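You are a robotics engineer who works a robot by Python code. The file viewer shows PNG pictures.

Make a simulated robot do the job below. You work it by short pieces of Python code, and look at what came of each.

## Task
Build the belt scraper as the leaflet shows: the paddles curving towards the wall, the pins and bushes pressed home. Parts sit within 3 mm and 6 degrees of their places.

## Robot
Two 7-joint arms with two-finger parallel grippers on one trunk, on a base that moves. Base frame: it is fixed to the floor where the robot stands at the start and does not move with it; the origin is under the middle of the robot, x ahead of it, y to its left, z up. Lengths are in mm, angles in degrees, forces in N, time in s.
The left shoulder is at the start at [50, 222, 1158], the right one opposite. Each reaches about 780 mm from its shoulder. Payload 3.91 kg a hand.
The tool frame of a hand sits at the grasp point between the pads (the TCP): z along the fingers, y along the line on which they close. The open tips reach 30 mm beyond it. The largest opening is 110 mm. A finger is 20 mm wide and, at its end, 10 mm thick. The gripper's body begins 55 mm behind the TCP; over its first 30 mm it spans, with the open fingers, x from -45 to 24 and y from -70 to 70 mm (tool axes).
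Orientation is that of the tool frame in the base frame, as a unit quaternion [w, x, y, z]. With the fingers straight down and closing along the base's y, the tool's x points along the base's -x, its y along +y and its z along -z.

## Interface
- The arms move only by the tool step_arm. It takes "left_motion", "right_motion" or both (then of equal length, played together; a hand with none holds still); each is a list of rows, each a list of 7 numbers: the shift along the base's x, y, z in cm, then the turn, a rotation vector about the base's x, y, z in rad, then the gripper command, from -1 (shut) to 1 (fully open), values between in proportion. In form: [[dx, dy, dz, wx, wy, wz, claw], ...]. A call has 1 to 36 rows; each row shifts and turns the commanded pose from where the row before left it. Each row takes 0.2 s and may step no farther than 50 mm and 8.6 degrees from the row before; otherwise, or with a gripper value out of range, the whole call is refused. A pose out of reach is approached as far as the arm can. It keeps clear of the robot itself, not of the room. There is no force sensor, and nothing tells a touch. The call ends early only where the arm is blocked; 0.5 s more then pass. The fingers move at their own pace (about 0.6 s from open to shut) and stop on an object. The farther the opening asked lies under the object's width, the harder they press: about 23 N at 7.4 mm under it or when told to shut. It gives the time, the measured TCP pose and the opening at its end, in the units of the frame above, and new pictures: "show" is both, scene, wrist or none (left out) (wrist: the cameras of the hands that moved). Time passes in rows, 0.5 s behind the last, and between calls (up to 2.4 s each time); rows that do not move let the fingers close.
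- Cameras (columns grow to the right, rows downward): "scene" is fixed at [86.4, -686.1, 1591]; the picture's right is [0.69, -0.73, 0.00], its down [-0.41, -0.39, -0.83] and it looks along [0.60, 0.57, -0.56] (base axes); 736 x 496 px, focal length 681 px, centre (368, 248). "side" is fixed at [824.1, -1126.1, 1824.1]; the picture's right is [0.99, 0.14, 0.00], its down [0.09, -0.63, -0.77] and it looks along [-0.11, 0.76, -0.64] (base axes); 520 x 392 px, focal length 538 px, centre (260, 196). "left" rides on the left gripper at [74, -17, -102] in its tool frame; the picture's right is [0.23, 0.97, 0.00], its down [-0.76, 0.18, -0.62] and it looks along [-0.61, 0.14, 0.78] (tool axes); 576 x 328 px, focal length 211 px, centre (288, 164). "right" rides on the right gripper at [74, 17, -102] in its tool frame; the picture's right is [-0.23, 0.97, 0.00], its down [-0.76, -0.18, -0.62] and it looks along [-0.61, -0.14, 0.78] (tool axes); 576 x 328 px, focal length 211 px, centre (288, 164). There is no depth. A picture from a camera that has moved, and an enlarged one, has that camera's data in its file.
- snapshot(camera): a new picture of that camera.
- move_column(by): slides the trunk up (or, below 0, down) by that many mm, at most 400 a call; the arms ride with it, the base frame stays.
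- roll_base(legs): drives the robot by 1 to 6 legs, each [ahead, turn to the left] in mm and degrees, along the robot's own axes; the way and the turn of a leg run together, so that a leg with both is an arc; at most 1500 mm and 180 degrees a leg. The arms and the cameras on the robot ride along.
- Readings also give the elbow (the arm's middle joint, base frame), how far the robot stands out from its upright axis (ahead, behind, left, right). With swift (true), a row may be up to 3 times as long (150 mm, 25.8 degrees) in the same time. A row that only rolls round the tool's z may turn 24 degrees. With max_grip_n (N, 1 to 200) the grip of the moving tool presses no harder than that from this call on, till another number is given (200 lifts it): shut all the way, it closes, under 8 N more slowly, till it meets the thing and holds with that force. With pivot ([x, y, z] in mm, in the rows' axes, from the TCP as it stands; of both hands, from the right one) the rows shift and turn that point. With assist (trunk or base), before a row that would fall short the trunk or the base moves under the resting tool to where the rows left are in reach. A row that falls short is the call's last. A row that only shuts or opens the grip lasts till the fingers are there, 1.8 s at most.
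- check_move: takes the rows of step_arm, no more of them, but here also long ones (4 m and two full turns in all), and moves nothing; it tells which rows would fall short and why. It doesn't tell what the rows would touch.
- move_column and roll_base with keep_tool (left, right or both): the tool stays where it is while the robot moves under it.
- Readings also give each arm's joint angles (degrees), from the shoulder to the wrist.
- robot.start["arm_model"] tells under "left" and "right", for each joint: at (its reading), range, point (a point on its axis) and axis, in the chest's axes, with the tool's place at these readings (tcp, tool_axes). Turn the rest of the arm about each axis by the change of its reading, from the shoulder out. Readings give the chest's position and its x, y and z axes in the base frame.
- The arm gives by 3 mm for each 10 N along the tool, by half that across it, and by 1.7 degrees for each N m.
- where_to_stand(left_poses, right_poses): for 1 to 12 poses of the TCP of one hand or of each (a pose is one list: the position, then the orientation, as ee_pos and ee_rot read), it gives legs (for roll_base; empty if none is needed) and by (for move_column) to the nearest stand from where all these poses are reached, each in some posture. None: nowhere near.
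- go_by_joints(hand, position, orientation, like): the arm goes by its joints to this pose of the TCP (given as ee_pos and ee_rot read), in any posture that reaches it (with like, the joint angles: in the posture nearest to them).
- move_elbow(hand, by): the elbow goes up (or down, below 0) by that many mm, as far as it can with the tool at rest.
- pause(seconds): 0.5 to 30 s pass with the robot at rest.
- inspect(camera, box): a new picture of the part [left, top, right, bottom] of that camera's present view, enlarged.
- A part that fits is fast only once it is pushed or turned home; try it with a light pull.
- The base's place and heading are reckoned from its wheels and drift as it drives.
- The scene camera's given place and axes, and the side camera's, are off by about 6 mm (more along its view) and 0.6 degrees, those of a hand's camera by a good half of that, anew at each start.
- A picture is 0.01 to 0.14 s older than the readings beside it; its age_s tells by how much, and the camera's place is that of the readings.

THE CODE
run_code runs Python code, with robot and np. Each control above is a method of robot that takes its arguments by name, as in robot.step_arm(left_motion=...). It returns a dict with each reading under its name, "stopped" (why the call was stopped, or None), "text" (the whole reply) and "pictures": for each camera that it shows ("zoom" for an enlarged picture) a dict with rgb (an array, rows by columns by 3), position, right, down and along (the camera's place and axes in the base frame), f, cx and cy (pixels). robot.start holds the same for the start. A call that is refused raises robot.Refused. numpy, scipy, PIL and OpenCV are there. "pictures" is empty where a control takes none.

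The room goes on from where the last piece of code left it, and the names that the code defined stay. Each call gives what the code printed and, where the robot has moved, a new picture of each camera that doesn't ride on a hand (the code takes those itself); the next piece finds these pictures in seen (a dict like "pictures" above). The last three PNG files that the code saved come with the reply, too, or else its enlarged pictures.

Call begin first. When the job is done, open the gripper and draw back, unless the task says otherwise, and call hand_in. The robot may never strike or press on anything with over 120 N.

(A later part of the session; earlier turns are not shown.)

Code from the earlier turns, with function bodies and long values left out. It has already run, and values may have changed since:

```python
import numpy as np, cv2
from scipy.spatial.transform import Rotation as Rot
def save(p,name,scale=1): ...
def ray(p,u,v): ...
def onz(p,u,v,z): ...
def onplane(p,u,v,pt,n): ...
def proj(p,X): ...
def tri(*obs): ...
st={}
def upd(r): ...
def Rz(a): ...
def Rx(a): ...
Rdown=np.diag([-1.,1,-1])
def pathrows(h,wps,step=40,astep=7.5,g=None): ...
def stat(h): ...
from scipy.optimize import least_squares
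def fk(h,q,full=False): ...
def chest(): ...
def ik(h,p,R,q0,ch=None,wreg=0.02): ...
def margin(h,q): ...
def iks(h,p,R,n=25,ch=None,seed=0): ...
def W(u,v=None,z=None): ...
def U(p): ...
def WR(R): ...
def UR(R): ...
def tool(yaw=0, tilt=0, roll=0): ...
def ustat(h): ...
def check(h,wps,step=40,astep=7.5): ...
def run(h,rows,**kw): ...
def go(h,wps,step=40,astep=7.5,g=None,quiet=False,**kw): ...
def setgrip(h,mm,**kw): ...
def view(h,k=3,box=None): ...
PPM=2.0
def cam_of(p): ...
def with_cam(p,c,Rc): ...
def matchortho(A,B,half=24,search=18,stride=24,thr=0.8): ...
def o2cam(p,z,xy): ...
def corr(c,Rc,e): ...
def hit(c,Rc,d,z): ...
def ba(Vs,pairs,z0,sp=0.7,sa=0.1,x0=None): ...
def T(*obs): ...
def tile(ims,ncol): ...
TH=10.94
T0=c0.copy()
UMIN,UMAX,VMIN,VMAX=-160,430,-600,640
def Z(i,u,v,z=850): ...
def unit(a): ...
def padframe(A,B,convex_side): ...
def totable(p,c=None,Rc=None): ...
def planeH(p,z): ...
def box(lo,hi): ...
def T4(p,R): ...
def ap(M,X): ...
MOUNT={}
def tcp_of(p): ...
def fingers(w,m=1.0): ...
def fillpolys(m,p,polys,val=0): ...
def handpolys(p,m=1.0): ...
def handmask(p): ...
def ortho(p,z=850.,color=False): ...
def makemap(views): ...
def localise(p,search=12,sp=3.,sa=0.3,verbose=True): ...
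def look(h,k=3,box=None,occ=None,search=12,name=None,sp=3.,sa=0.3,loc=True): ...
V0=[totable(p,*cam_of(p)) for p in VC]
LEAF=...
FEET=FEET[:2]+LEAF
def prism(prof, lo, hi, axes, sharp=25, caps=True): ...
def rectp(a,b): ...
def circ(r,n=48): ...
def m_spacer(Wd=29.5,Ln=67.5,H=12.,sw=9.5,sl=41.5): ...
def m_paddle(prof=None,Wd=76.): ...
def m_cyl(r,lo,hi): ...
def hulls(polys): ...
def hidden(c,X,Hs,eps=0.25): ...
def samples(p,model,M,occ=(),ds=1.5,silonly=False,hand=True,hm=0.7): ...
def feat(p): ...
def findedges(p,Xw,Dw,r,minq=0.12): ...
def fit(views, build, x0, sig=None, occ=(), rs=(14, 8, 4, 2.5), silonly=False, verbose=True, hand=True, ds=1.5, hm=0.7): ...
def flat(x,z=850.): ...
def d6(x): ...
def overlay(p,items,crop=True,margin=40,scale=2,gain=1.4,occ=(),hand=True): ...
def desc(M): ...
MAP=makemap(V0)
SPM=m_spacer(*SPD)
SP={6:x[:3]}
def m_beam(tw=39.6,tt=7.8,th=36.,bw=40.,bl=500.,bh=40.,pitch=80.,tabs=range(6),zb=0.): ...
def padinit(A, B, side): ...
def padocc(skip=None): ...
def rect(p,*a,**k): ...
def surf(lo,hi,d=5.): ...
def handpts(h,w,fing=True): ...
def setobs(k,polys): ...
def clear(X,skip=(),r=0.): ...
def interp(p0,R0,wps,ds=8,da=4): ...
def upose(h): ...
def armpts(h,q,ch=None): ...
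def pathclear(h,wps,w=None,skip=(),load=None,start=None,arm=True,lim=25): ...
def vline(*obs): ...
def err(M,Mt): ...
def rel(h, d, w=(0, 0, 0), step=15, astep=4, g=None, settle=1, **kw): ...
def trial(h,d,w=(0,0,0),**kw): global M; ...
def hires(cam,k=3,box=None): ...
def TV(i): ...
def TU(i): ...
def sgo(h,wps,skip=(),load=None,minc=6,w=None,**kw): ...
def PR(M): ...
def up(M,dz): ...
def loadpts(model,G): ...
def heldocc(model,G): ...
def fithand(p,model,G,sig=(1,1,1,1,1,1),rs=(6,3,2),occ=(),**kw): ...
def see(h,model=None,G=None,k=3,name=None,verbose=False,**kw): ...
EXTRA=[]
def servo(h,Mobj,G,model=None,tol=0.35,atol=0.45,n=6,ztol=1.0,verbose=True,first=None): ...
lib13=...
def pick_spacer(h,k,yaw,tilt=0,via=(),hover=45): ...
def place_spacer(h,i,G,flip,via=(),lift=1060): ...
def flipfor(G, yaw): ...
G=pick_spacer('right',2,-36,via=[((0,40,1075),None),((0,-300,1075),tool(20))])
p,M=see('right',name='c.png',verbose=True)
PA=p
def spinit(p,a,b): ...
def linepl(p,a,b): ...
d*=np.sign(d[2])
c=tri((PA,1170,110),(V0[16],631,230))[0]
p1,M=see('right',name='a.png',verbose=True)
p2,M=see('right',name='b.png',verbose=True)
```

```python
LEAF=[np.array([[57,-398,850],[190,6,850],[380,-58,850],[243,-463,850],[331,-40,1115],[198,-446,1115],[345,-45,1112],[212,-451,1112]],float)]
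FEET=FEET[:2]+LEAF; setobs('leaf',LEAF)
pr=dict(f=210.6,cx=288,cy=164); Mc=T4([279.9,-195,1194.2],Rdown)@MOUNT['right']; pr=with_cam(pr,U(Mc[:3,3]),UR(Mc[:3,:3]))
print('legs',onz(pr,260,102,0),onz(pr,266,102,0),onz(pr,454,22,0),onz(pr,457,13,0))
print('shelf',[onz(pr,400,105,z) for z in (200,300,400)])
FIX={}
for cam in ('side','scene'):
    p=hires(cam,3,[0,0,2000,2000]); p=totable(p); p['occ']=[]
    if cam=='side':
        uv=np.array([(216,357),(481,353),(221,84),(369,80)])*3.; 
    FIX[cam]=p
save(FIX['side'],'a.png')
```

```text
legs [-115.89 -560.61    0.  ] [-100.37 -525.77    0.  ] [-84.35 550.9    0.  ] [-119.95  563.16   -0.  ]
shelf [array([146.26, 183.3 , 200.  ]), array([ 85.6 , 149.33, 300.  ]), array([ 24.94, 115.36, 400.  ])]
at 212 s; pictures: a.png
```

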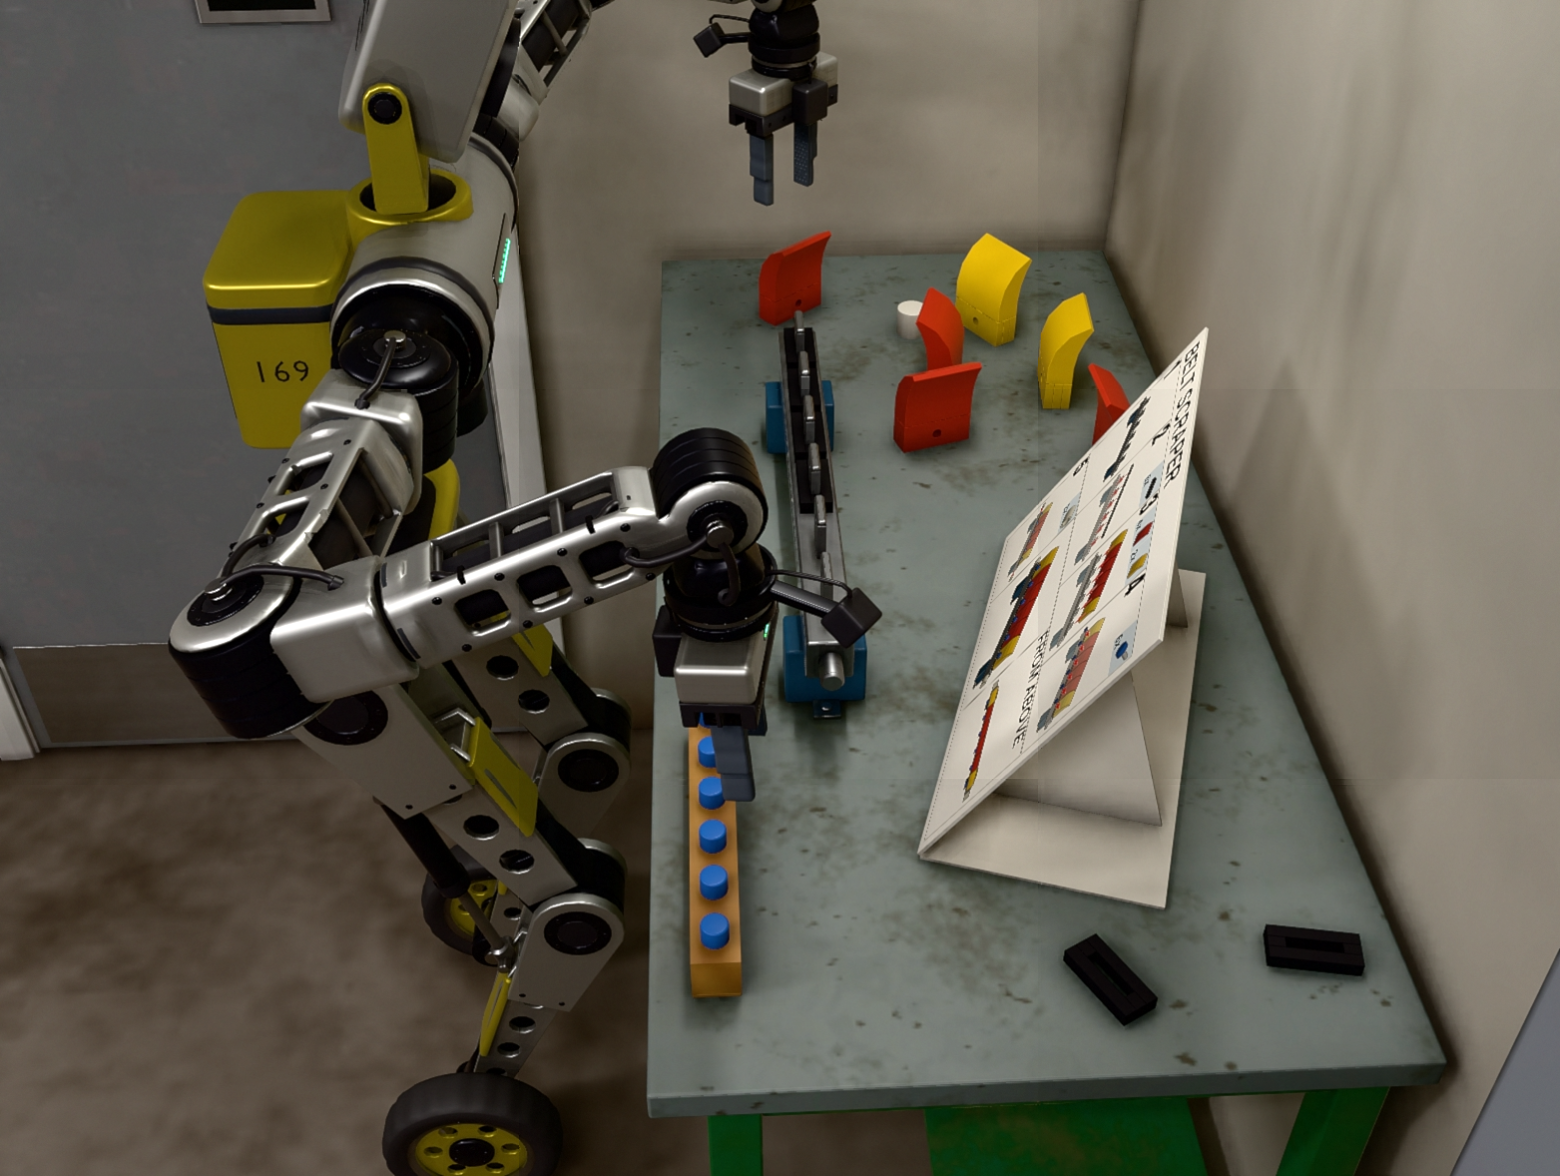

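```python
p=FIX['side']; c0,R0=cam_of(p)
X=np.array([(-148.3,-597.5,850),(409,-597.5,850),(-148.3,597.8,850),(409,597.8,850),(0,-280,930)],float); uv=np.array([(648,1096),(1445,1063),(663,262),(1104,250),(832,677)])
def cam(e): return with_cam(p,c0+e[:3],Rot.from_rotvec(np.radians(e[3:])).as_matrix()@R0)
s=least_squares(lambda e:np.r_[(proj(cam(e),X)-uv).ravel()/1.5,e/[8,8,8,.6,.6,.6]],np.zeros(6)); print(s.x,s.fun[:10]*1.5); SIDE=cam(s.x)
print('leaf tr',proj(SIDE,[201,-444,1112]),'tl',proj(SIDE,[332,-42,1112]))
for v in (-120,-150,-180): print('knee',v,onplane(SIDE,578,932,[0,v,0],[0,1,0]),onplane(SIDE,625,915,[0,v,0],[0,1,0]))
print('knee L',onplane(SIDE,588,770,[0,80,0],[0,1,0]),'wheel',onz(SIDE,470,1150,100))
print('table leg',onplane(SIDE,709,1120,[0,-560,0],[0,1,0]),onplane(SIDE,762,1120,[0,-560,0],[0,1,0]),'top thick',onplane(SIDE,650,1117,[0,-598,0],[0,1,0]))
print('backpack',onplane(SIDE,205,290,[0,-80,0],[0,1,0]))
def stand(u,v,hd,z=1158.): return W(u,v,z),WR(Rz(hd))
def sptarget(x,yaw,tilt):
    R=tool(yaw,tilt); return T4(np.array([x[0],x[1],852.3+10*np.sin(np.radians(abs(tilt)))])-30*R[:,2],R)
def evalpose(h,M,ch,q0,skip=(),w=50):
    q,e=ik(h,W(M[:3,3]),WR(M[:3,:3]),q0,ch); A,r=armpts(h,q,ch)
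    c=clear(ap(M,handpts(h,w)),skip); ca=clear(A,skip,r)
    k=min(c,key=c.get); ka=min(ca,key=ca.get)
    return 'e=%.1f q=%s hand %s %.0f arm %s %.0f'%(e,np.round(q),k,c[k],ka,ca[ka])
for S in [(-360,-360,0),(-340,-360,0),(-370,-380,15),(-380,-400,25),(-350,-330,15)]:
    ch=stand(*S); print(S)
    for k,yaw,tilt in ((4,-10.5,30),(4,-10.5,20),(4,169.5,-30),(3,118.8,0)):
        print('  ',k,yaw,tilt,evalpose('right',sptarget(SP[k],yaw,tilt),ch,[90,40,-90,60,90,-80,65-yaw],skip=('table','sp3','sp4')))
```

```text
[ 2.47 -1.13 -4.85  0.17 -0.15  0.31] [-1.69 -3.45  2.   -1.69  0.14 -2.8  -0.77  0.47  0.16  7.66]
leaf tr [1158.53  642.35] tl [1203.35  328.61]
knee -120 [-250.96 -120.    429.9 ] [-199.05 -120.    455.47]
knee -150 [-246.59 -150.    467.25] [-196.08 -150.    492.13]
knee -180 [-242.23 -180.    504.6 ] [-193.11 -180.    528.79]
knee L [-246.21   80.    472.41] wheel [-400.34 -171.37  100.  ]
table leg [-107.32 -560.    754.76] [ -68.04 -560.    751.99] top thick [-147.12 -598.    821.18]
backpack [-488.57  -80.   1189.22]
(-360, -360, 0)
   4 -10.5 30 e=0.0 q=[  83.   10. -102.   41.   71.  -55.   52.] hand leaf -10 arm leaf -18
   4 -10.5 20 e=4.4 q=[ 81.  -5. -93.   8.  82. -62.  27.] hand leaf -10 arm leaf -7
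   4 169.5 -30 e=0.0 q=[  83.   10. -102.   41.   71.  -55. -128.] hand leaf -7 arm leaf -18
   3 118.8 0 e=0.0 q=[ 83.  27. -95.  69.  87. -80. -76.] hand leaf 17 arm leaf 34
(-340, -360, 0)
   4 -10.5 30 e=0.0 q=[  83.   15. -102.   52.   67.  -57.   59.] hand leaf -10 arm leaf -18
   4 -10.5 20 e=0.0 q=[ 82.   7. -98.  33.  80. -63.  41.] hand leaf -10 arm leaf -3
   4 169.5 -30 e=0.0 q=[  83.   15. -102.   52.   67.  -57. -121.] hand leaf -7 arm leaf -18
   3 118.8 0 e=0.0 q=[ 83.  30. -96.  76.  87. -80. -72.] hand leaf 17 arm leaf 34
(-370, -380, 15)
   4 -10.5 30 e=0.0 q=[  84.   35. -102.   64.   64.  -59.   67.] hand leaf -10 arm leaf -18
   4 -10.5 20 e=0.0 q=[ 83.  30. -98.  50.  77. -64.  51.] hand leaf -10 arm leaf 0
   4 169.5 -30 e=0.0 q=[  84.   35. -102.   64.   64.  -59. -113.] hand leaf -7 arm leaf -18
   3 118.8 0 e=0.0 q=[ 83.  48. -96.  84.  87. -78. -68.] hand leaf 17 arm leaf 34
(-380, -400, 25)
   4 -10.5 30 e=0.0 q=[  83.   48. -101.   73.   61.  -61.   72.] hand leaf -10 arm leaf -18
   4 -10.5 20 e=0.0 q=[ 84.  45. -99.  61.  75. -65.  58.] hand leaf -10 arm leaf 2
   4 169.5 -30 e=0.0 q=[  83.   48. -101.   73.   61.  -61. -108.] hand leaf -7 arm leaf -18
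   3 118.8 0 e=0.0 q=[ 83.  61. -97.  91.  86. -77. -64.] hand leaf 17 arm leaf 34
(-350, -330, 15)
   4 -10.5 30 e=0.0 q=[  83.   45. -101.   74.   61.  -59.   67.] hand leaf -10 arm leaf -18
   4 -10.5 20 e=0.0 q=[ 84.  41. -98.  62.  75. -64.  53.] hand leaf -10 arm leaf 0
   4 169.5 -30 e=0.0 q=[  83.   45. -101.   74.   61.  -59. -113.] hand leaf -7 arm leaf -18
   3 118.8 0 e=0.0 q=[ 83.  58. -97.  91.  86. -78. -70.] hand leaf 17 arm leaf 34
at 212 s; pictures: none, as the robot has not moved
```

```python
for S in [(-350,-370,20),(-345,-380,20),(-355,-370,28),(-345,-350,28)]:
    ch=stand(*S); print(S,'knee',S[:2]+(Rz(S[2])@[182,-175,0])[:2],'wheel',S[:2]+(Rz(S[2])@[100,-235,0])[:2],'pelvis',S[:2]+(Rz(S[2])@[115,-135,0])[:2])
    for k,yaw,tilt in ((4,-10.5,10),(4,-10.5,5),(4,-10.5,0),(4,169.5,-10),(4,169.5,0),(3,118.8,0)):
        print('  ',k,yaw,tilt,evalpose('right',sptarget(SP[k],yaw,tilt),ch,[90,40,-90,60,90,-80,65-yaw],skip=('table','sp3','sp4')))
    for i in (0,1):
        print('   tab',i,evalpose('right',T4([0,TV(i),1030],tool(90)),ch,[110,20,-90,120,100,-90,-20],skip=('table','beam')))
print(pathclear('right',[((-80,-480,1100),None)],lim=200))
```

```text
(-350, -370, 20) knee [-119.12 -472.2 ] wheel [-175.66 -556.63] pelvis [-195.76 -457.53]
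   4 -10.5 10 e=0.0 q=[ 83.  39. -95.  53.  84. -72.  47.] hand leaf -5 arm leaf 17
   4 -10.5 5 e=0.0 q=[ 82.  35. -93.  43.  88. -76.  40.] hand leaf 7 arm leaf 26
   4 -10.5 0 e=0.0 q=[ 82.  28. -91.  29.  91. -81.  31.] hand leaf 19 arm leaf 18
   4 169.5 -10 e=0.0 q=[  83.   39.  -95.   53.   84.  -72. -133.] hand wallB 6 arm leaf 17
   4 169.5 0 e=0.0 q=[  82.   28.  -91.   29.   91.  -81. -149.] hand wallB -17 arm leaf 18
   3 118.8 0 e=0.0 q=[ 83.  61. -97.  96.  85. -77. -63.] hand leaf 17 arm leaf 34
   tab 0 e=0.0 q=[105.   8. -95.  93. 104. -87.  14.] hand block 88 arm leaf 107
   tab 1 e=0.0 q=[103.  -8. -94.  71. 104. -89.   8.] hand block 112 arm leaf 147
(-345, -380, 20) knee [-114.12 -482.2 ] wheel [-170.66 -566.63] pelvis [-190.76 -467.53]
   4 -10.5 10 e=0.0 q=[ 83.  39. -96.  55.  84. -72.  49.] hand leaf -5 arm leaf 19
   4 -10.5 5 e=0.0 q=[ 82.  35. -94.  46.  88. -76.  42.] hand leaf 7 arm leaf 28
   4 -10.5 0 e=0.0 q=[ 82.  29. -92.  32.  91. -81.  34.] hand leaf 19 arm leaf 22
   4 169.5 -10 e=0.0 q=[  83.   39.  -96.   55.   84.  -72. -131.] hand wallB 6 arm leaf 19
   4 169.5 0 e=0.0 q=[  82.   29.  -92.   33.   91.  -81. -146.] hand wallB -17 arm leaf 22
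   3 118.8 0 e=0.0 q=[ 83.  60. -97.  97.  85. -78. -61.] hand leaf 17 arm leaf 34
   tab 0 e=0.0 q=[105.   6. -95.  92. 105. -87.  14.] hand block 88 arm leaf 105
   tab 1 e=0.0 q=[103. -10. -94.  68. 104. -89.   8.] hand block 112 arm leaf 148
(-355, -370, 28) knee [-112.15 -439.07] wheel [-156.38 -530.55] pelvis [-190.08 -435.21]
   4 -10.5 10 e=0.0 q=[ 83.  54. -96.  63.  84. -71.  51.] hand leaf -5 arm leaf 19
   4 -10.5 5 e=0.0 q=[ 82.  50. -94.  55.  88. -75.  44.] hand leaf 7 arm leaf 30
   4 -10.5 0 e=0.0 q=[ 81.  46. -92.  46.  92. -80.  38.] hand leaf 19 arm leaf 27
   4 169.5 -10 e=0.0 q=[  83.   54.  -96.   63.   84.  -71. -129.] hand wallB 6 arm leaf 19
   4 169.5 0 e=0.0 q=[  81.   46.  -92.   46.   92.  -80. -142.] hand wallB -17 arm leaf 27
   3 118.8 0 e=0.0 q=[ 83.  74. -97. 101.  85. -76. -63.] hand leaf 17 arm leaf 34
   tab 0 e=0.0 q=[106.  19. -96. 101. 104. -86.  19.] hand block 88 arm leaf 89
   tab 1 e=0.0 q=[103.   3. -95.  80. 104. -88.  14.] hand block 112 arm leaf 127
(-345, -350, 28) knee [-102.15 -419.07] wheel [-146.38 -510.55] pelvis [-180.08 -415.21]
   4 -10.5 10 e=0.0 q=[ 83.  58. -96.  68.  83. -71.  51.] hand leaf -5 arm leaf 19
   4 -10.5 5 e=0.0 q=[ 82.  55. -95.  60.  88. -75.  45.] hand leaf 7 arm leaf 30
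   4 -10.5 0 e=0.0 q=[ 81.  51. -93.  52.  92. -79.  39.] hand leaf 19 arm leaf 28
   4 169.5 -10 e=0.0 q=[  83.   58.  -96.   68.   83.  -71. -129.] hand wallB 6 arm leaf 19
   4 169.5 0 e=0.0 q=[  81.   51.  -93.   52.   92.  -79. -141.] hand wallB -17 arm leaf 28
   3 118.8 0 e=0.0 q=[ 82.  78. -98. 104.  85. -76. -64.] hand leaf 17 arm leaf 34
   tab 0 e=0.0 q=[106.  22. -96. 106. 105. -86.  21.] hand block 88 arm leaf 81
   tab 1 e=0.0 q=[104.   7. -95.  87. 104. -87.  17.] hand block 112 arm leaf 115
{'block': 147.3, 'beam': 159.1, 'leaf': 175.6, 'arm-block': 196.9, 'sp3': 197.0}
at 212 s; pictures: none, as the robot has not moved
```

```python
V0+= [PA,p1,p2]
sgo('right',[((-70,-300,1100),tool(90)),((-50,-130,1130),tool(20))])
sgo('left',[((-50,160,1130),tool(-20))])
print(st['stands out'])
def rpose():
    x,y,hd=st['robot x, y, heading']; return np.r_[U([x,y,0])[:2],hd-TH]
print(rpose())
r=upd(robot.roll_base(legs=[[-250,0],[0,-90]])); print(r['stopped'],rpose())
```

```text
right uvz=[ -50.06 -129.75 1129.8 ] z=[-0.002, -0.002, -1.0] x=[-0.943, -0.333, 0.002] w=50.0 j=[109.9, 45.1, -78.8, 119.6, 115.6, -104.3, 59.3] elb=[-121.08 -396.52 1242.3 ] chest=[-378.56   22.87 1160.5 ] err 0.3 0.6
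left uvz=[ -49.12  159.12 1130.  ] z=[0.003, 0.003, -1.0] x=[-0.942, 0.336, -0.002] w=50.1 j=[134.7, 41.8, -107.2, 119.4, 124.8, -87.2, 52.2] elb=[-152.47  429.55 1322.7 ] chest=[-377.53   23.99 1161.7 ] err 1.2 0.4
[377.0, 293.0, 473.0, 483.0]
[-376.09   19.84   -0.24]
None [-630.9    21.53  -92.44]
at 223 s; pictures: scene, side
```

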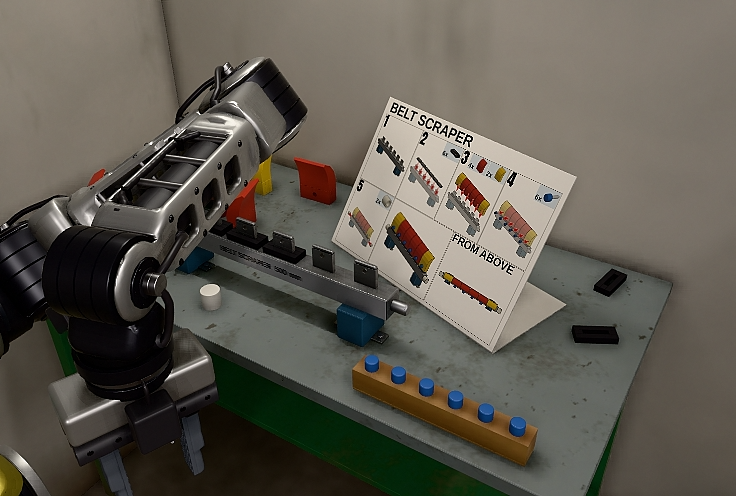

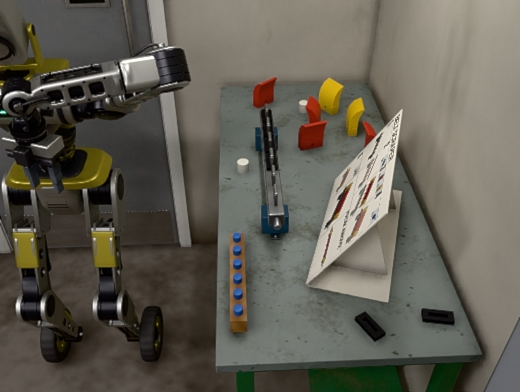

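```python
def legs_to(goal,short=0):
    u,v,hd=rpose(); a=np.array([np.cos(np.radians(hd)),np.sin(np.radians(hd))]); b=np.array([np.cos(np.radians(goal[2])),np.sin(np.radians(goal[2]))])
    s=np.linalg.solve(np.c_[a,b],np.array(goal[:2])-[u,v]); return [[float(s[0]),0],[0,float(goal[2]-hd)],[float(s[1]-short),0]]
GB=(-355,-375,25)
L=legs_to(GB,80); print(L)
r=upd(robot.roll_base(legs=L[:2])); print(r['stopped'],rpose())
u,v,hd=rpose(); dist=np.hypot(GB[0]-u,GB[1]-v); ang=np.degrees(np.arctan2(GB[1]-v,GB[0]-u)); print(dist,ang,hd)
r=upd(robot.roll_base(legs=[[0,float(ang-hd)],[float(dist-80),0]])); print(r['stopped'],rpose())
print(ustat('left'));print(ustat('right'))
```

```text
[[536.3223587015206, 0], [0, 117.44], [249.61944841966812, 0]]
None [-653.85 -516.08   23.96]
330.4778701917691 25.27131610706927 23.96
None [-431.53 -411.88   25.16]
left uvz=[-195.7  -143.97 1129.8 ] z=[0.0, 0.002, -1.0] x=[-0.995, -0.102, -0.0] w=50.1 j=[134.5, 41.8, -107.0, 119.4, 124.7, -87.2, 52.1] elb=[-407.12   53.75 1319.2 ] chest=[-431.96 -410.37 1162.1 ]
right uvz=[ -70.06 -403.94 1129.2 ] z=[-0.003, -0.003, -1.0] x=[-0.699, -0.715, 0.004] w=50.0 j=[109.5, 45.2, -78.9, 119.8, 115.2, -104.0, 59.1] elb=[ -18.6  -676.76 1239.3 ] chest=[-431.96 -410.37 1162.1 ]
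at 234 s; pictures: scene, side
```

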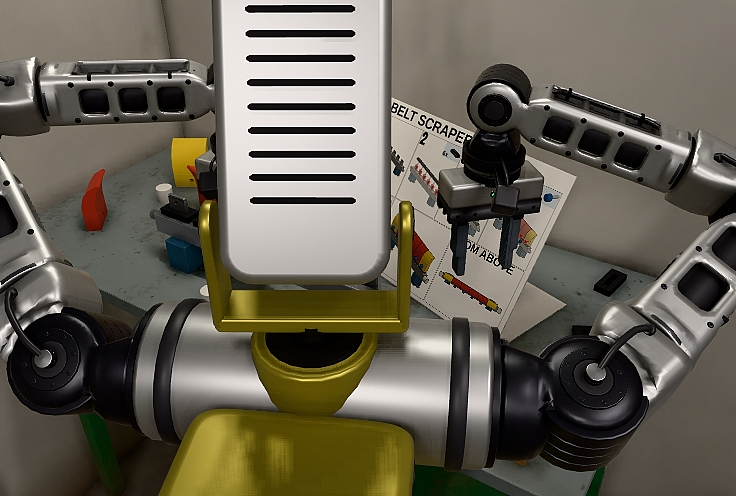

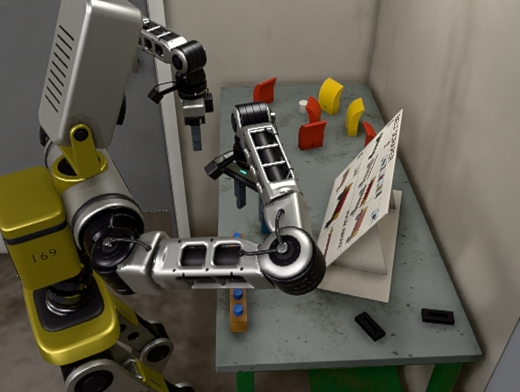

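```python
lib14=r'''
def reloc(h,name=None):
    global TH,T0
    p=look(h,loc=False,occ=list(EXTRA),name=name); c0,R0=cam_of(p)
    m=matchortho(ortho(p),MAP,half=24,search=90,stride=30,thr=0.7)
    A=np.c_[UMAX-m[:,1]/PPM,VMAX-m[:,0]/PPM]; B=np.c_[UMAX-m[:,3]/PPM,VMAX-m[:,2]/PPM]
    Mx,inl=cv2.estimateAffinePartial2D(A.astype(np.float32),B.astype(np.float32),ransacReprojThreshold=1.5)
    print('coarse',len(m),int(inl.sum())); assert inl.sum()>=8
    a=np.degrees(np.arctan2(Mx[1,0],Mx[0,0])); k=inl.ravel()>0
    t=B[k].mean(0)-Rz(a)[:2,:2]@A[k].mean(0)
    q=localise(with_cam(p,Rz(a)@c0+np.r_[t,0],Rz(a)@R0),sp=5,sa=1.); c,Rc=cam_of(q)
    D=Rc@R0.T; a=np.degrees(np.arctan2(D[1,0],D[0,0])); t=c-Rz(a)@c0; t[2]=0
    old=rpose(); TH=TH-a; T0=T0-Rz(TH)@t; print('robot was',old,'is',rpose()); return q
'''
open('lib14.py','w').write(lib14); exec(lib14)
MAP=makemap(V0)
q=reloc('right','a.png')
```

```text
coarse 136 130
loc n=884 res 0.06 shift [-0.06 -0.36 -1.11  0.07 -0.07  0.  ] sd [0.1  0.11 0.09]
robot was [-431.08 -411.66   25.16] is [-427.66 -415.44   24.74]
at 234 s; pictures: scene, side, a.png
```

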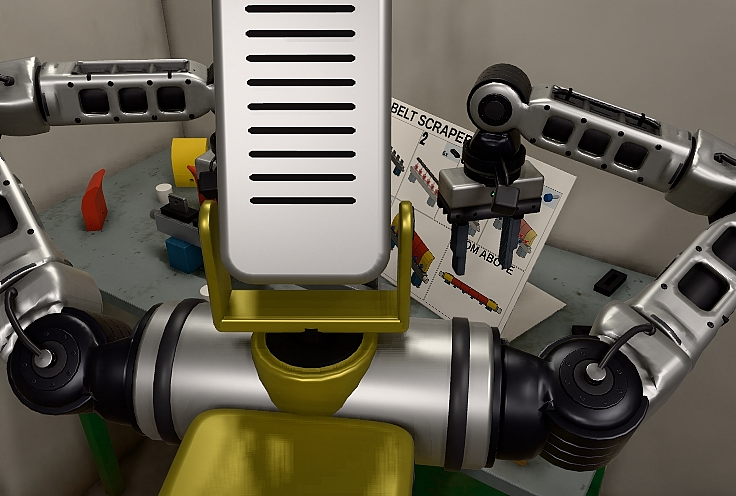

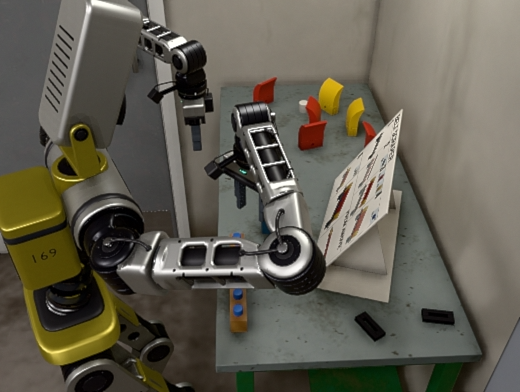

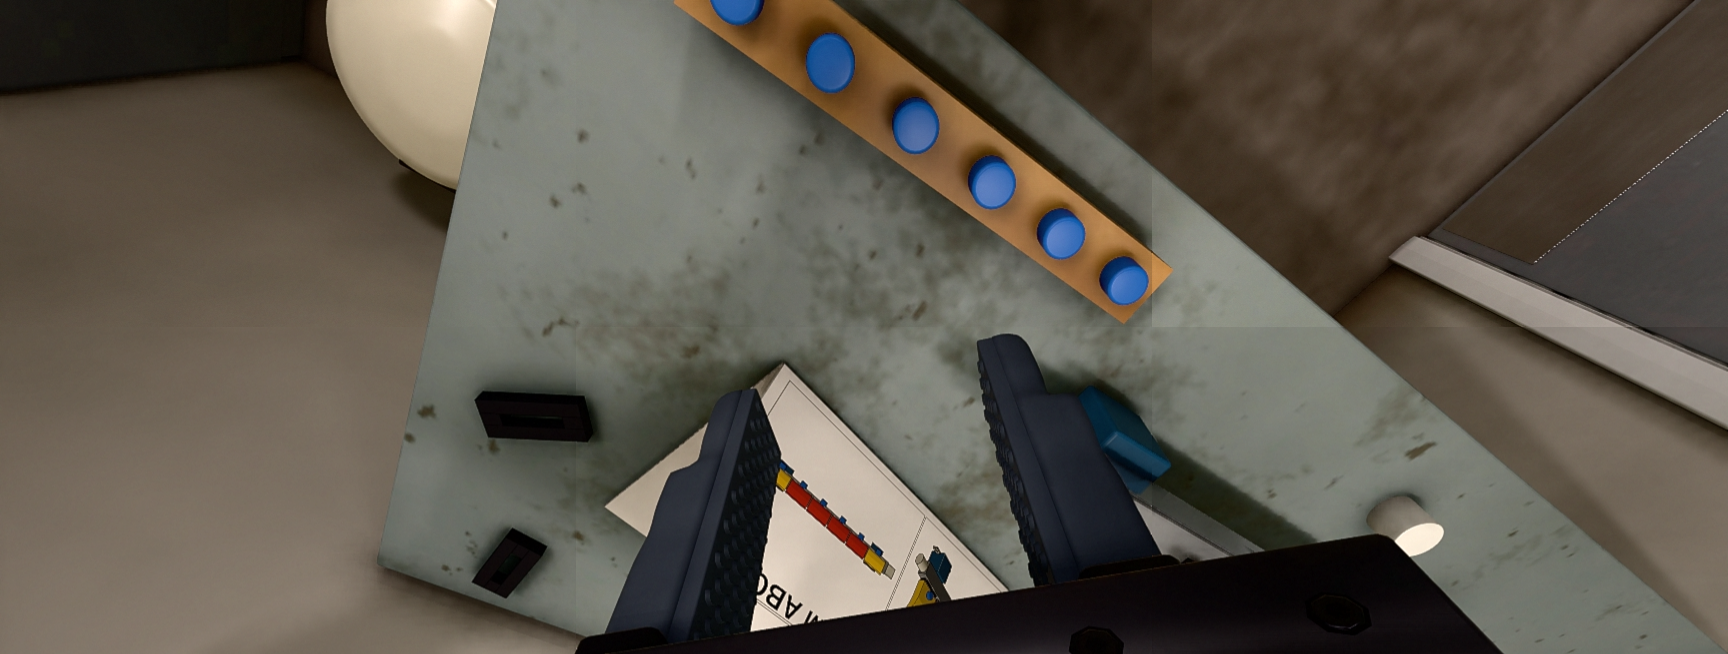

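```python
r=upd(robot.roll_base(legs=[[78,0]])); print(r['stopped'],rpose())
V0.append(q)
sgo('right',[((60,-560,1080),tool(90))])
V0.append(reloc('right')); MAP=makemap(V0)
G=pick_spacer('right',3,118.8)
```

```text
stopped in leg 1: the robot was blocked (the scanner: something stands in the base's way); the commanded pose is now the measured one [-367.01 -385.2    25.14]
right uvz=[  62.82 -562.27 1079.1 ] z=[-0.003, 0.003, -1.0] x=[-0.006, -1.0, -0.003] w=50.0 j=[96.1, 83.2, -73.1, 124.2, 104.2, -108.4, -21.2] elb=[ -53.59 -805.5  1172.9 ] chest=[-366.05 -382.94 1161.8 ] err 3.7 0.4
coarse 60 55
loc n=489 res 0.08 shift [-0.23  0.46  0.01 -0.06 -0.02 -0.04] sd [0.16 0.19 0.14]
robot was [-367.01 -385.2    25.14] is [-366.65 -384.75   25.12]
down {'leaf': 16.8}
clear {'leaf': 17.0}
right uvz=[ 183.36 -520.56  927.5 ] z=[0.002, -0.001, -1.0] x=[0.488, -0.873, 0.002] w=50.0 j=[79.2, 66.8, -85.2, 98.1, 85.0, -85.5, -62.8] elb=[   4.07 -744.89 1140.3 ] chest=[-365.28 -384.51 1164.6 ] err 2.6 0.4
loc n=227 res 0.06 shift [-1.02 -0.31 -1.32 -0.05 -0.08  0.04] sd [0.14 0.15 0.11]
fit [ 185.6  -522.45   28.93] n=279 res 0.39 px inl 0.90 sd [0.04 0.06 0.08]
 before last [ 0.37 -0.2  -8.09] [ 0.    0.15 -0.27]
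right width 29.1
fit [ 185.74 -522.52   28.9 ] n=154 res 0.36 px inl 0.82 sd [0.05 0.05 0.11]
 grip offset p=[0.22, -0.29, -0.07] rv=[0.04, 0.12, -0.3]
clear {'leaf': 16.0}
fit [-0.07 -0.07  0.24 -0.22  0.36  0.06] n=197 res 0.21 px inl 0.89 sd [0.05 0.1  0.19 0.25 0.24 0.09]
at 249 s; pictures: scene, side, b.png
```

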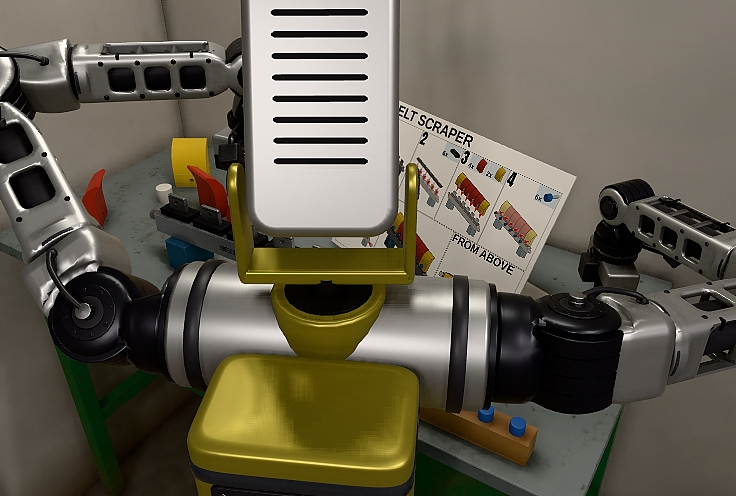

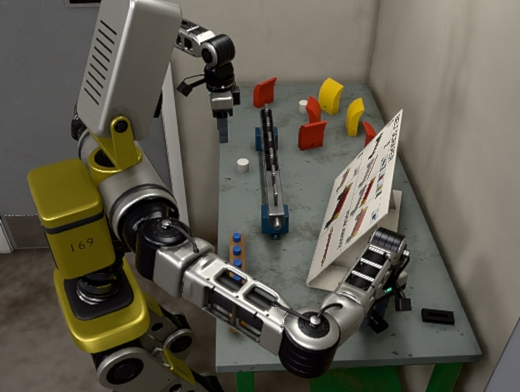

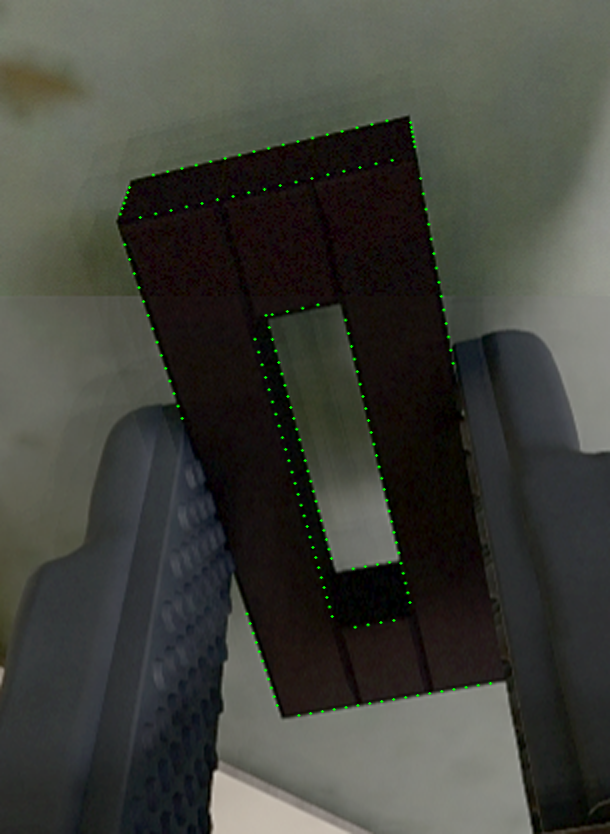

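```python
sgo('left',[((-200,70,1130),tool(10))])
sgo('right',[((170,-545,930),None)],load=loadpts(SPM,G),skip=('table',))
place_spacer('right',1,G,flipfor(G,90),via=[((20,-520,1070),tool(90))])
```

```text
left uvz=[-200.3    69.66 1130.6 ] z=[0.004, -0.004, -1.0] x=[-0.985, -0.171, -0.003] w=50.1 j=[136.4, 74.6, -110.0, 113.9, 111.5, -107.6, 25.4] elb=[-469.15  123.58 1226.1 ] chest=[-366.06 -383.85 1160.  ] err 0.8 0.4
clear {'leaf': 23.3}
right uvz=[ 169.43 -544.18  928.8 ] z=[0.003, 0.0, -1.0] x=[0.488, -0.873, 0.001] w=29.1 j=[78.0, 72.2, -83.2, 102.7, 85.3, -86.1, -63.7] elb=[ -11.12 -769.17 1137.5 ] chest=[-366.02 -383.65 1160.  ] err 1.6 0.1
clear {'beam': 7.5}
right uvz=[   0.48 -120.2  1033.1 ] z=[-0.001, 0.002, -1.0] x=[0.007, -1.0, -0.002] w=29.1 j=[96.1, -3.2, -85.6, 70.2, 94.5, -95.8, 8.7] elb=[  24.28 -406.32 1191.8 ] chest=[-366.12 -383.63 1159.5 ] err 3.3 0.2
  servo [ 0.08  1.87 -5.69] [-0.09 -0.2  -0.02] n 222
  servo [-0.32  0.51  0.08] [-0.08 -0.2  -0.01] n 220
  servo [-0.33  0.48 -0.01] [-0.07 -0.19 -0.01] n 215
  servo [ 0.27 -0.43  1.13] [-0.06 -0.18 -0.01] n 214
  servo [1.   0.1  0.08] [-0.04 -0.19  0.01] n 216
p=[-0.17, -119.93, 983.53] rv=[0.1, 0.2, 0.01]
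p=[-0.74, -120.33, 957.35] rv=[0.06, 0.08, -0.08]
p=[-0.42, -120.88, 950.25] rv=[0.05, 0.18, 0.01]
right width 50.0
fit [  -0.39 -120.36    0.17  949.75] n=151 res 0.25 px inl 0.87 sd [0.05 0.13 0.12 0.36]
at 268 s; pictures: scene, side, a.png, b.png
```

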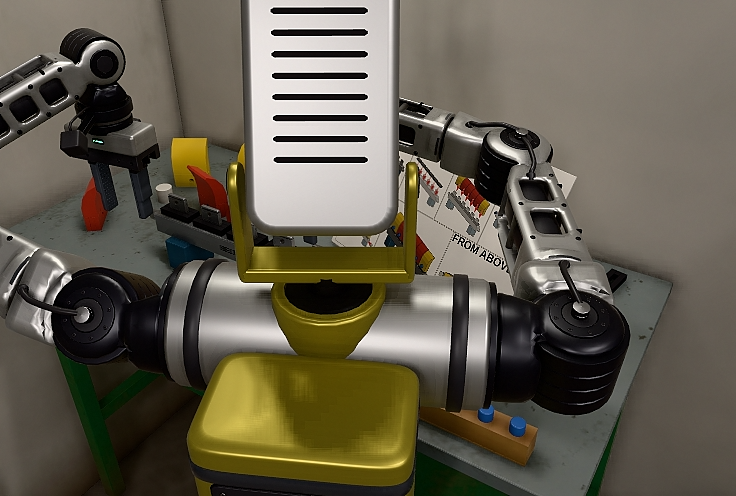

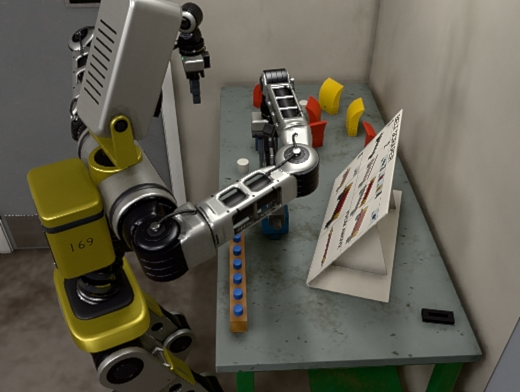

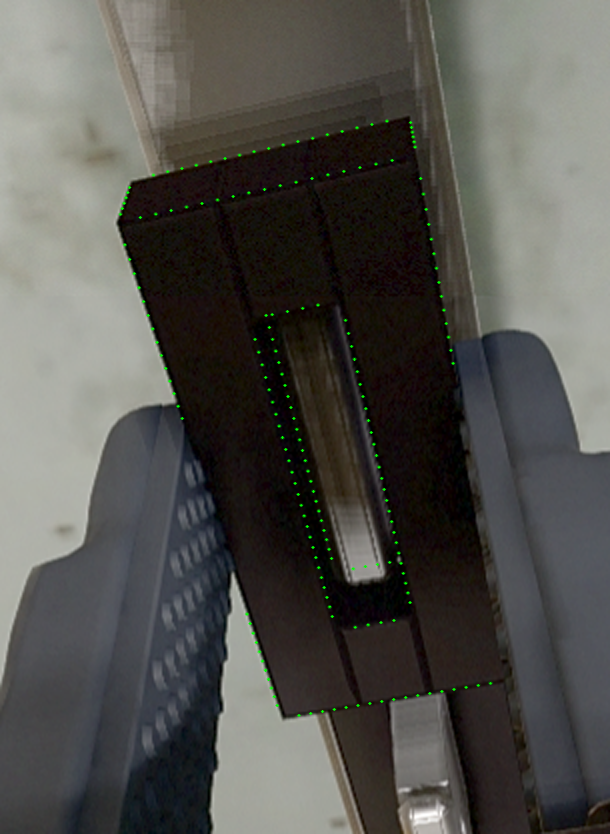

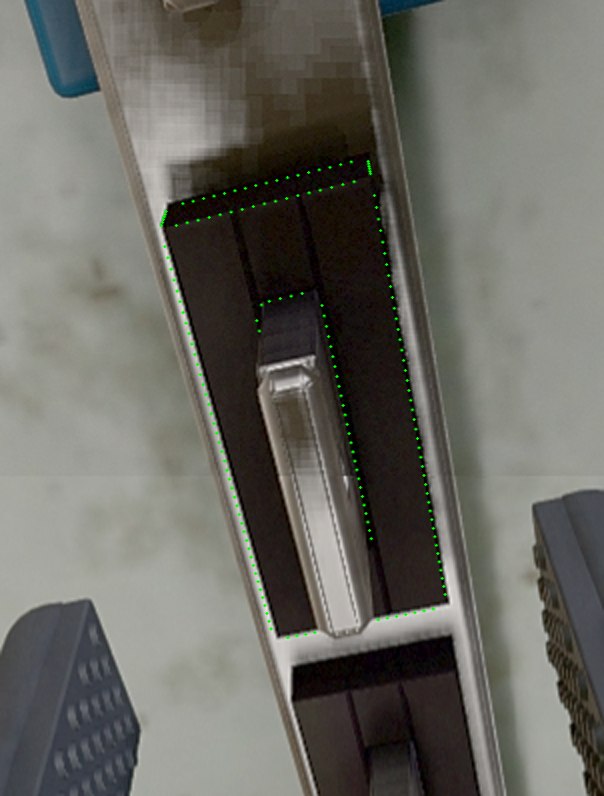

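```python
h='right'
Mt=sptarget(SP[4],-10.5,0)
wps=[((0,-120,1075),None),((0,-400,1075),tool(40)),((60,-570,1050),tool(-10.5)),((300,-560,1000),None)]
print(pathclear(h,wps+[PR(up(Mt,100)),PR(Mt)],skip=('table','sp4'),lim=40),check(h,wps+[PR(up(Mt,100)),PR(Mt)])['text'])
sgo(h,wps,minc=15)
p,M=see(h,verbose=True,name='a.png')
```

```text
{'leaf': 18.7, 'arm-leaf': 18.7, 'wallB': 33.8, 'beam': 36.9, 'arm-wallB': 39.0} every row is in reach
right uvz=[ 297.89 -560.25  999.2 ] z=[-0.0, -0.002, -1.0] x=[-0.983, 0.184, 0.0] w=50.0 j=[92.7, 54.3, -87.9, 60.8, 89.2, -94.7, 42.1] elb=[  43.47 -691.52 1167.4 ] chest=[-365.49 -384.06 1157.2 ] err 2.3 0.1
loc n=103 res 0.07 shift [ 1.14 -0.28 -1.76 -0.    0.05  0.01] sd [0.49 0.34 0.33]
at 273 s; pictures: scene, side, a.png
```

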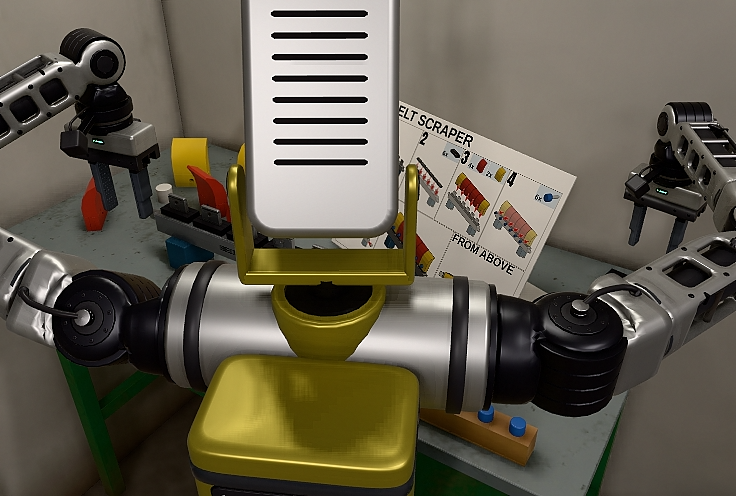

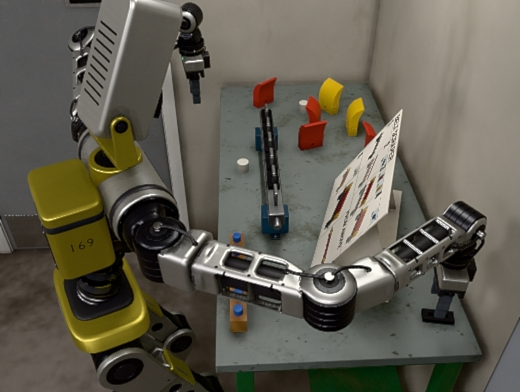

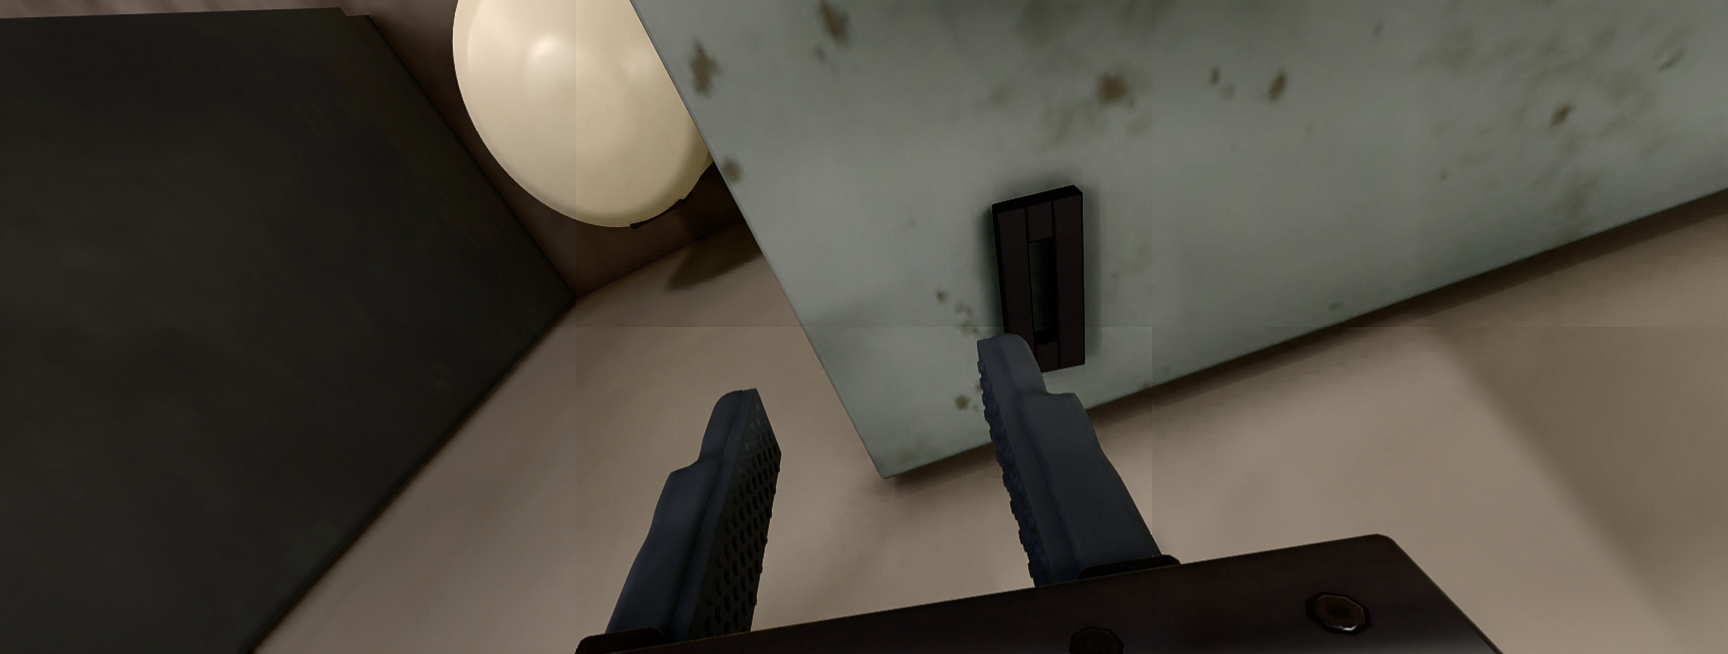

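```python
V0.append(p); MAP=makemap(V0)
src=lib13.replace("def pick_spacer(h,k,yaw,tilt=0,via=(),hover=45):","def pick_spacer(h,k,yaw,tilt=0,via=(),hover=45,top=170):").replace("PR(up(Mt,170))","PR(up(Mt,top))"); lib13=src; exec(lib13)
G=pick_spacer('right',4,-10.5,top=70)
print(ustat('right'))
```

```text
down {'leaf': 18.7}
clear {'leaf': 20.1, 'arm-leaf': 22.7}
right uvz=[ 342.3  -502.27  928.3 ] z=[-0.005, 0.005, -1.0] x=[-0.983, 0.186, 0.006] w=50.0 j=[84.8, 35.0, -86.5, 32.6, 87.7, -86.9, 33.2] elb=[  68.48 -596.69 1135.4 ] chest=[-365.26 -383.91 1157.2 ] err 2.4 0.4
loc n=76 res 0.07 shift [ 0.72  1.01 -0.17 -0.14  0.05  0.1 ] sd [0.42 0.34 0.26]
fit [ 341.17 -503.8  -100.51] n=278 res 0.26 px inl 0.92 sd [0.06 0.03 0.08]
 before last [-0.71 -0.32 -7.74] [0.13 0.01 0.03]
right width 28.9
fit [ 340.84 -504.35 -100.56] n=186 res 0.30 px inl 0.87 sd [0.04 0.04 0.1 ]
 grip offset p=[0.22, -0.19, -0.34] rv=[-0.01, 0.15, 0.03]
clear {'arm-leaf': 19.1, 'leaf': 20.3}
fit [-0.07 -0.08  0.42 -0.64  0.35  0.03] n=201 res 0.31 px inl 0.91 sd [0.05 0.12 0.2  0.19 0.25 0.09]
right uvz=[ 340.24 -504.41  910.1 ] z=[-0.0, -0.002, -1.0] x=[-0.983, 0.184, 0.0] w=28.9 j=[83.9, 35.6, -89.7, 33.8, 89.8, -84.2, 33.9] elb=[  70.01 -599.24 1131.1 ] chest=[-365.02 -384.26 1156.1 ]
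at 280 s; pictures: scene, side, b.png
```

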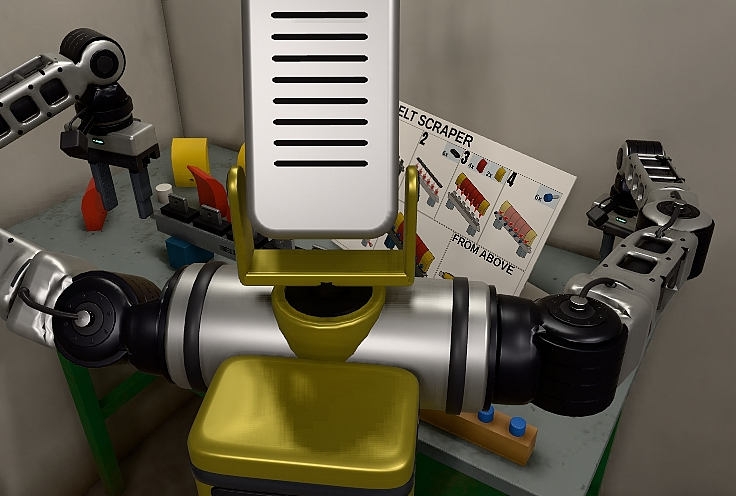

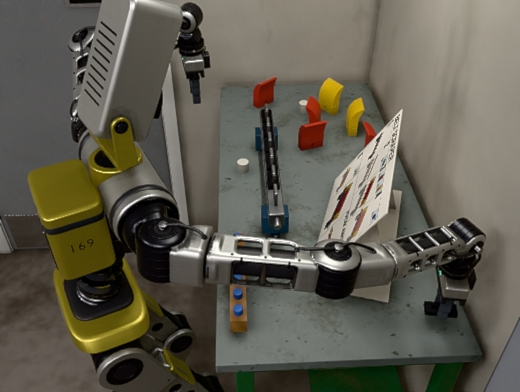

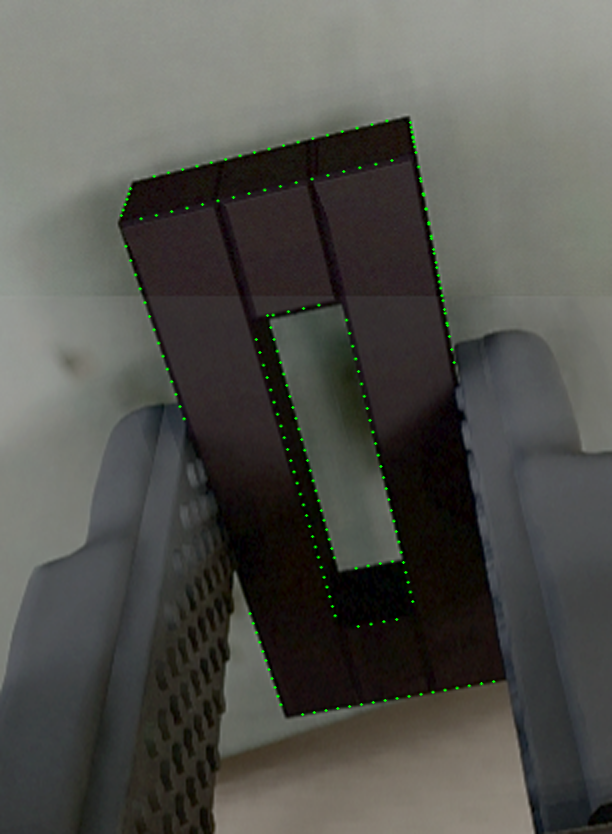

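```python
sgo('right',[((310,-560,950),None),((60,-570,1040),None)],load=loadpts(SPM,G),minc=12)
place_spacer('right',0,G,flipfor(G,90),via=[((0,-420,1070),tool(50))])
```

```text
clear {'leaf': 19.2}
right uvz=[  64.26 -570.54 1040.3 ] z=[0.002, -0.002, -1.0] x=[-0.983, 0.184, -0.002] w=28.9 j=[93.0, 87.3, -77.8, 127.1, 99.3, -102.1, 76.5] elb=[ -67.82 -817.23 1169.6 ] chest=[-365.75 -383.3  1160.7 ] err 4.3 0.1
clear {'beam': 7.5}
right uvz=[  -3.44 -199.48 1030.4 ] z=[-0.0, -0.003, -1.0] x=[0.001, -1.0, 0.003] w=28.9 j=[94.3, 12.0, -83.8, 93.1, 94.7, -96.9, 16.4] elb=[  59.36 -477.34 1183.7 ] chest=[-364.79 -384.61 1159.4 ] err 3.2 0.3
  servo [ 3.83  0.12 -2.58] [ 0.14 -0.16 -0.19] n 247
  servo [ 0.19  0.39 -0.51] [ 0.11 -0.14 -0.16] n 245
p=[-0.07, -201.26, 984.47] rv=[-0.14, 0.16, 0.17]
p=[0.06, -201.21, 956.13] rv=[-0.09, 0.18, 0.17]
p=[0.16, -201.13, 950.73] rv=[-0.06, 0.19, 0.17]
right width 50.0
fit [   0.09 -200.39    0.16  949.65] n=152 res 0.22 px inl 0.97 sd [0.05 0.12 0.12 0.35]
at 295 s; pictures: scene, side, a.png, b.png
```

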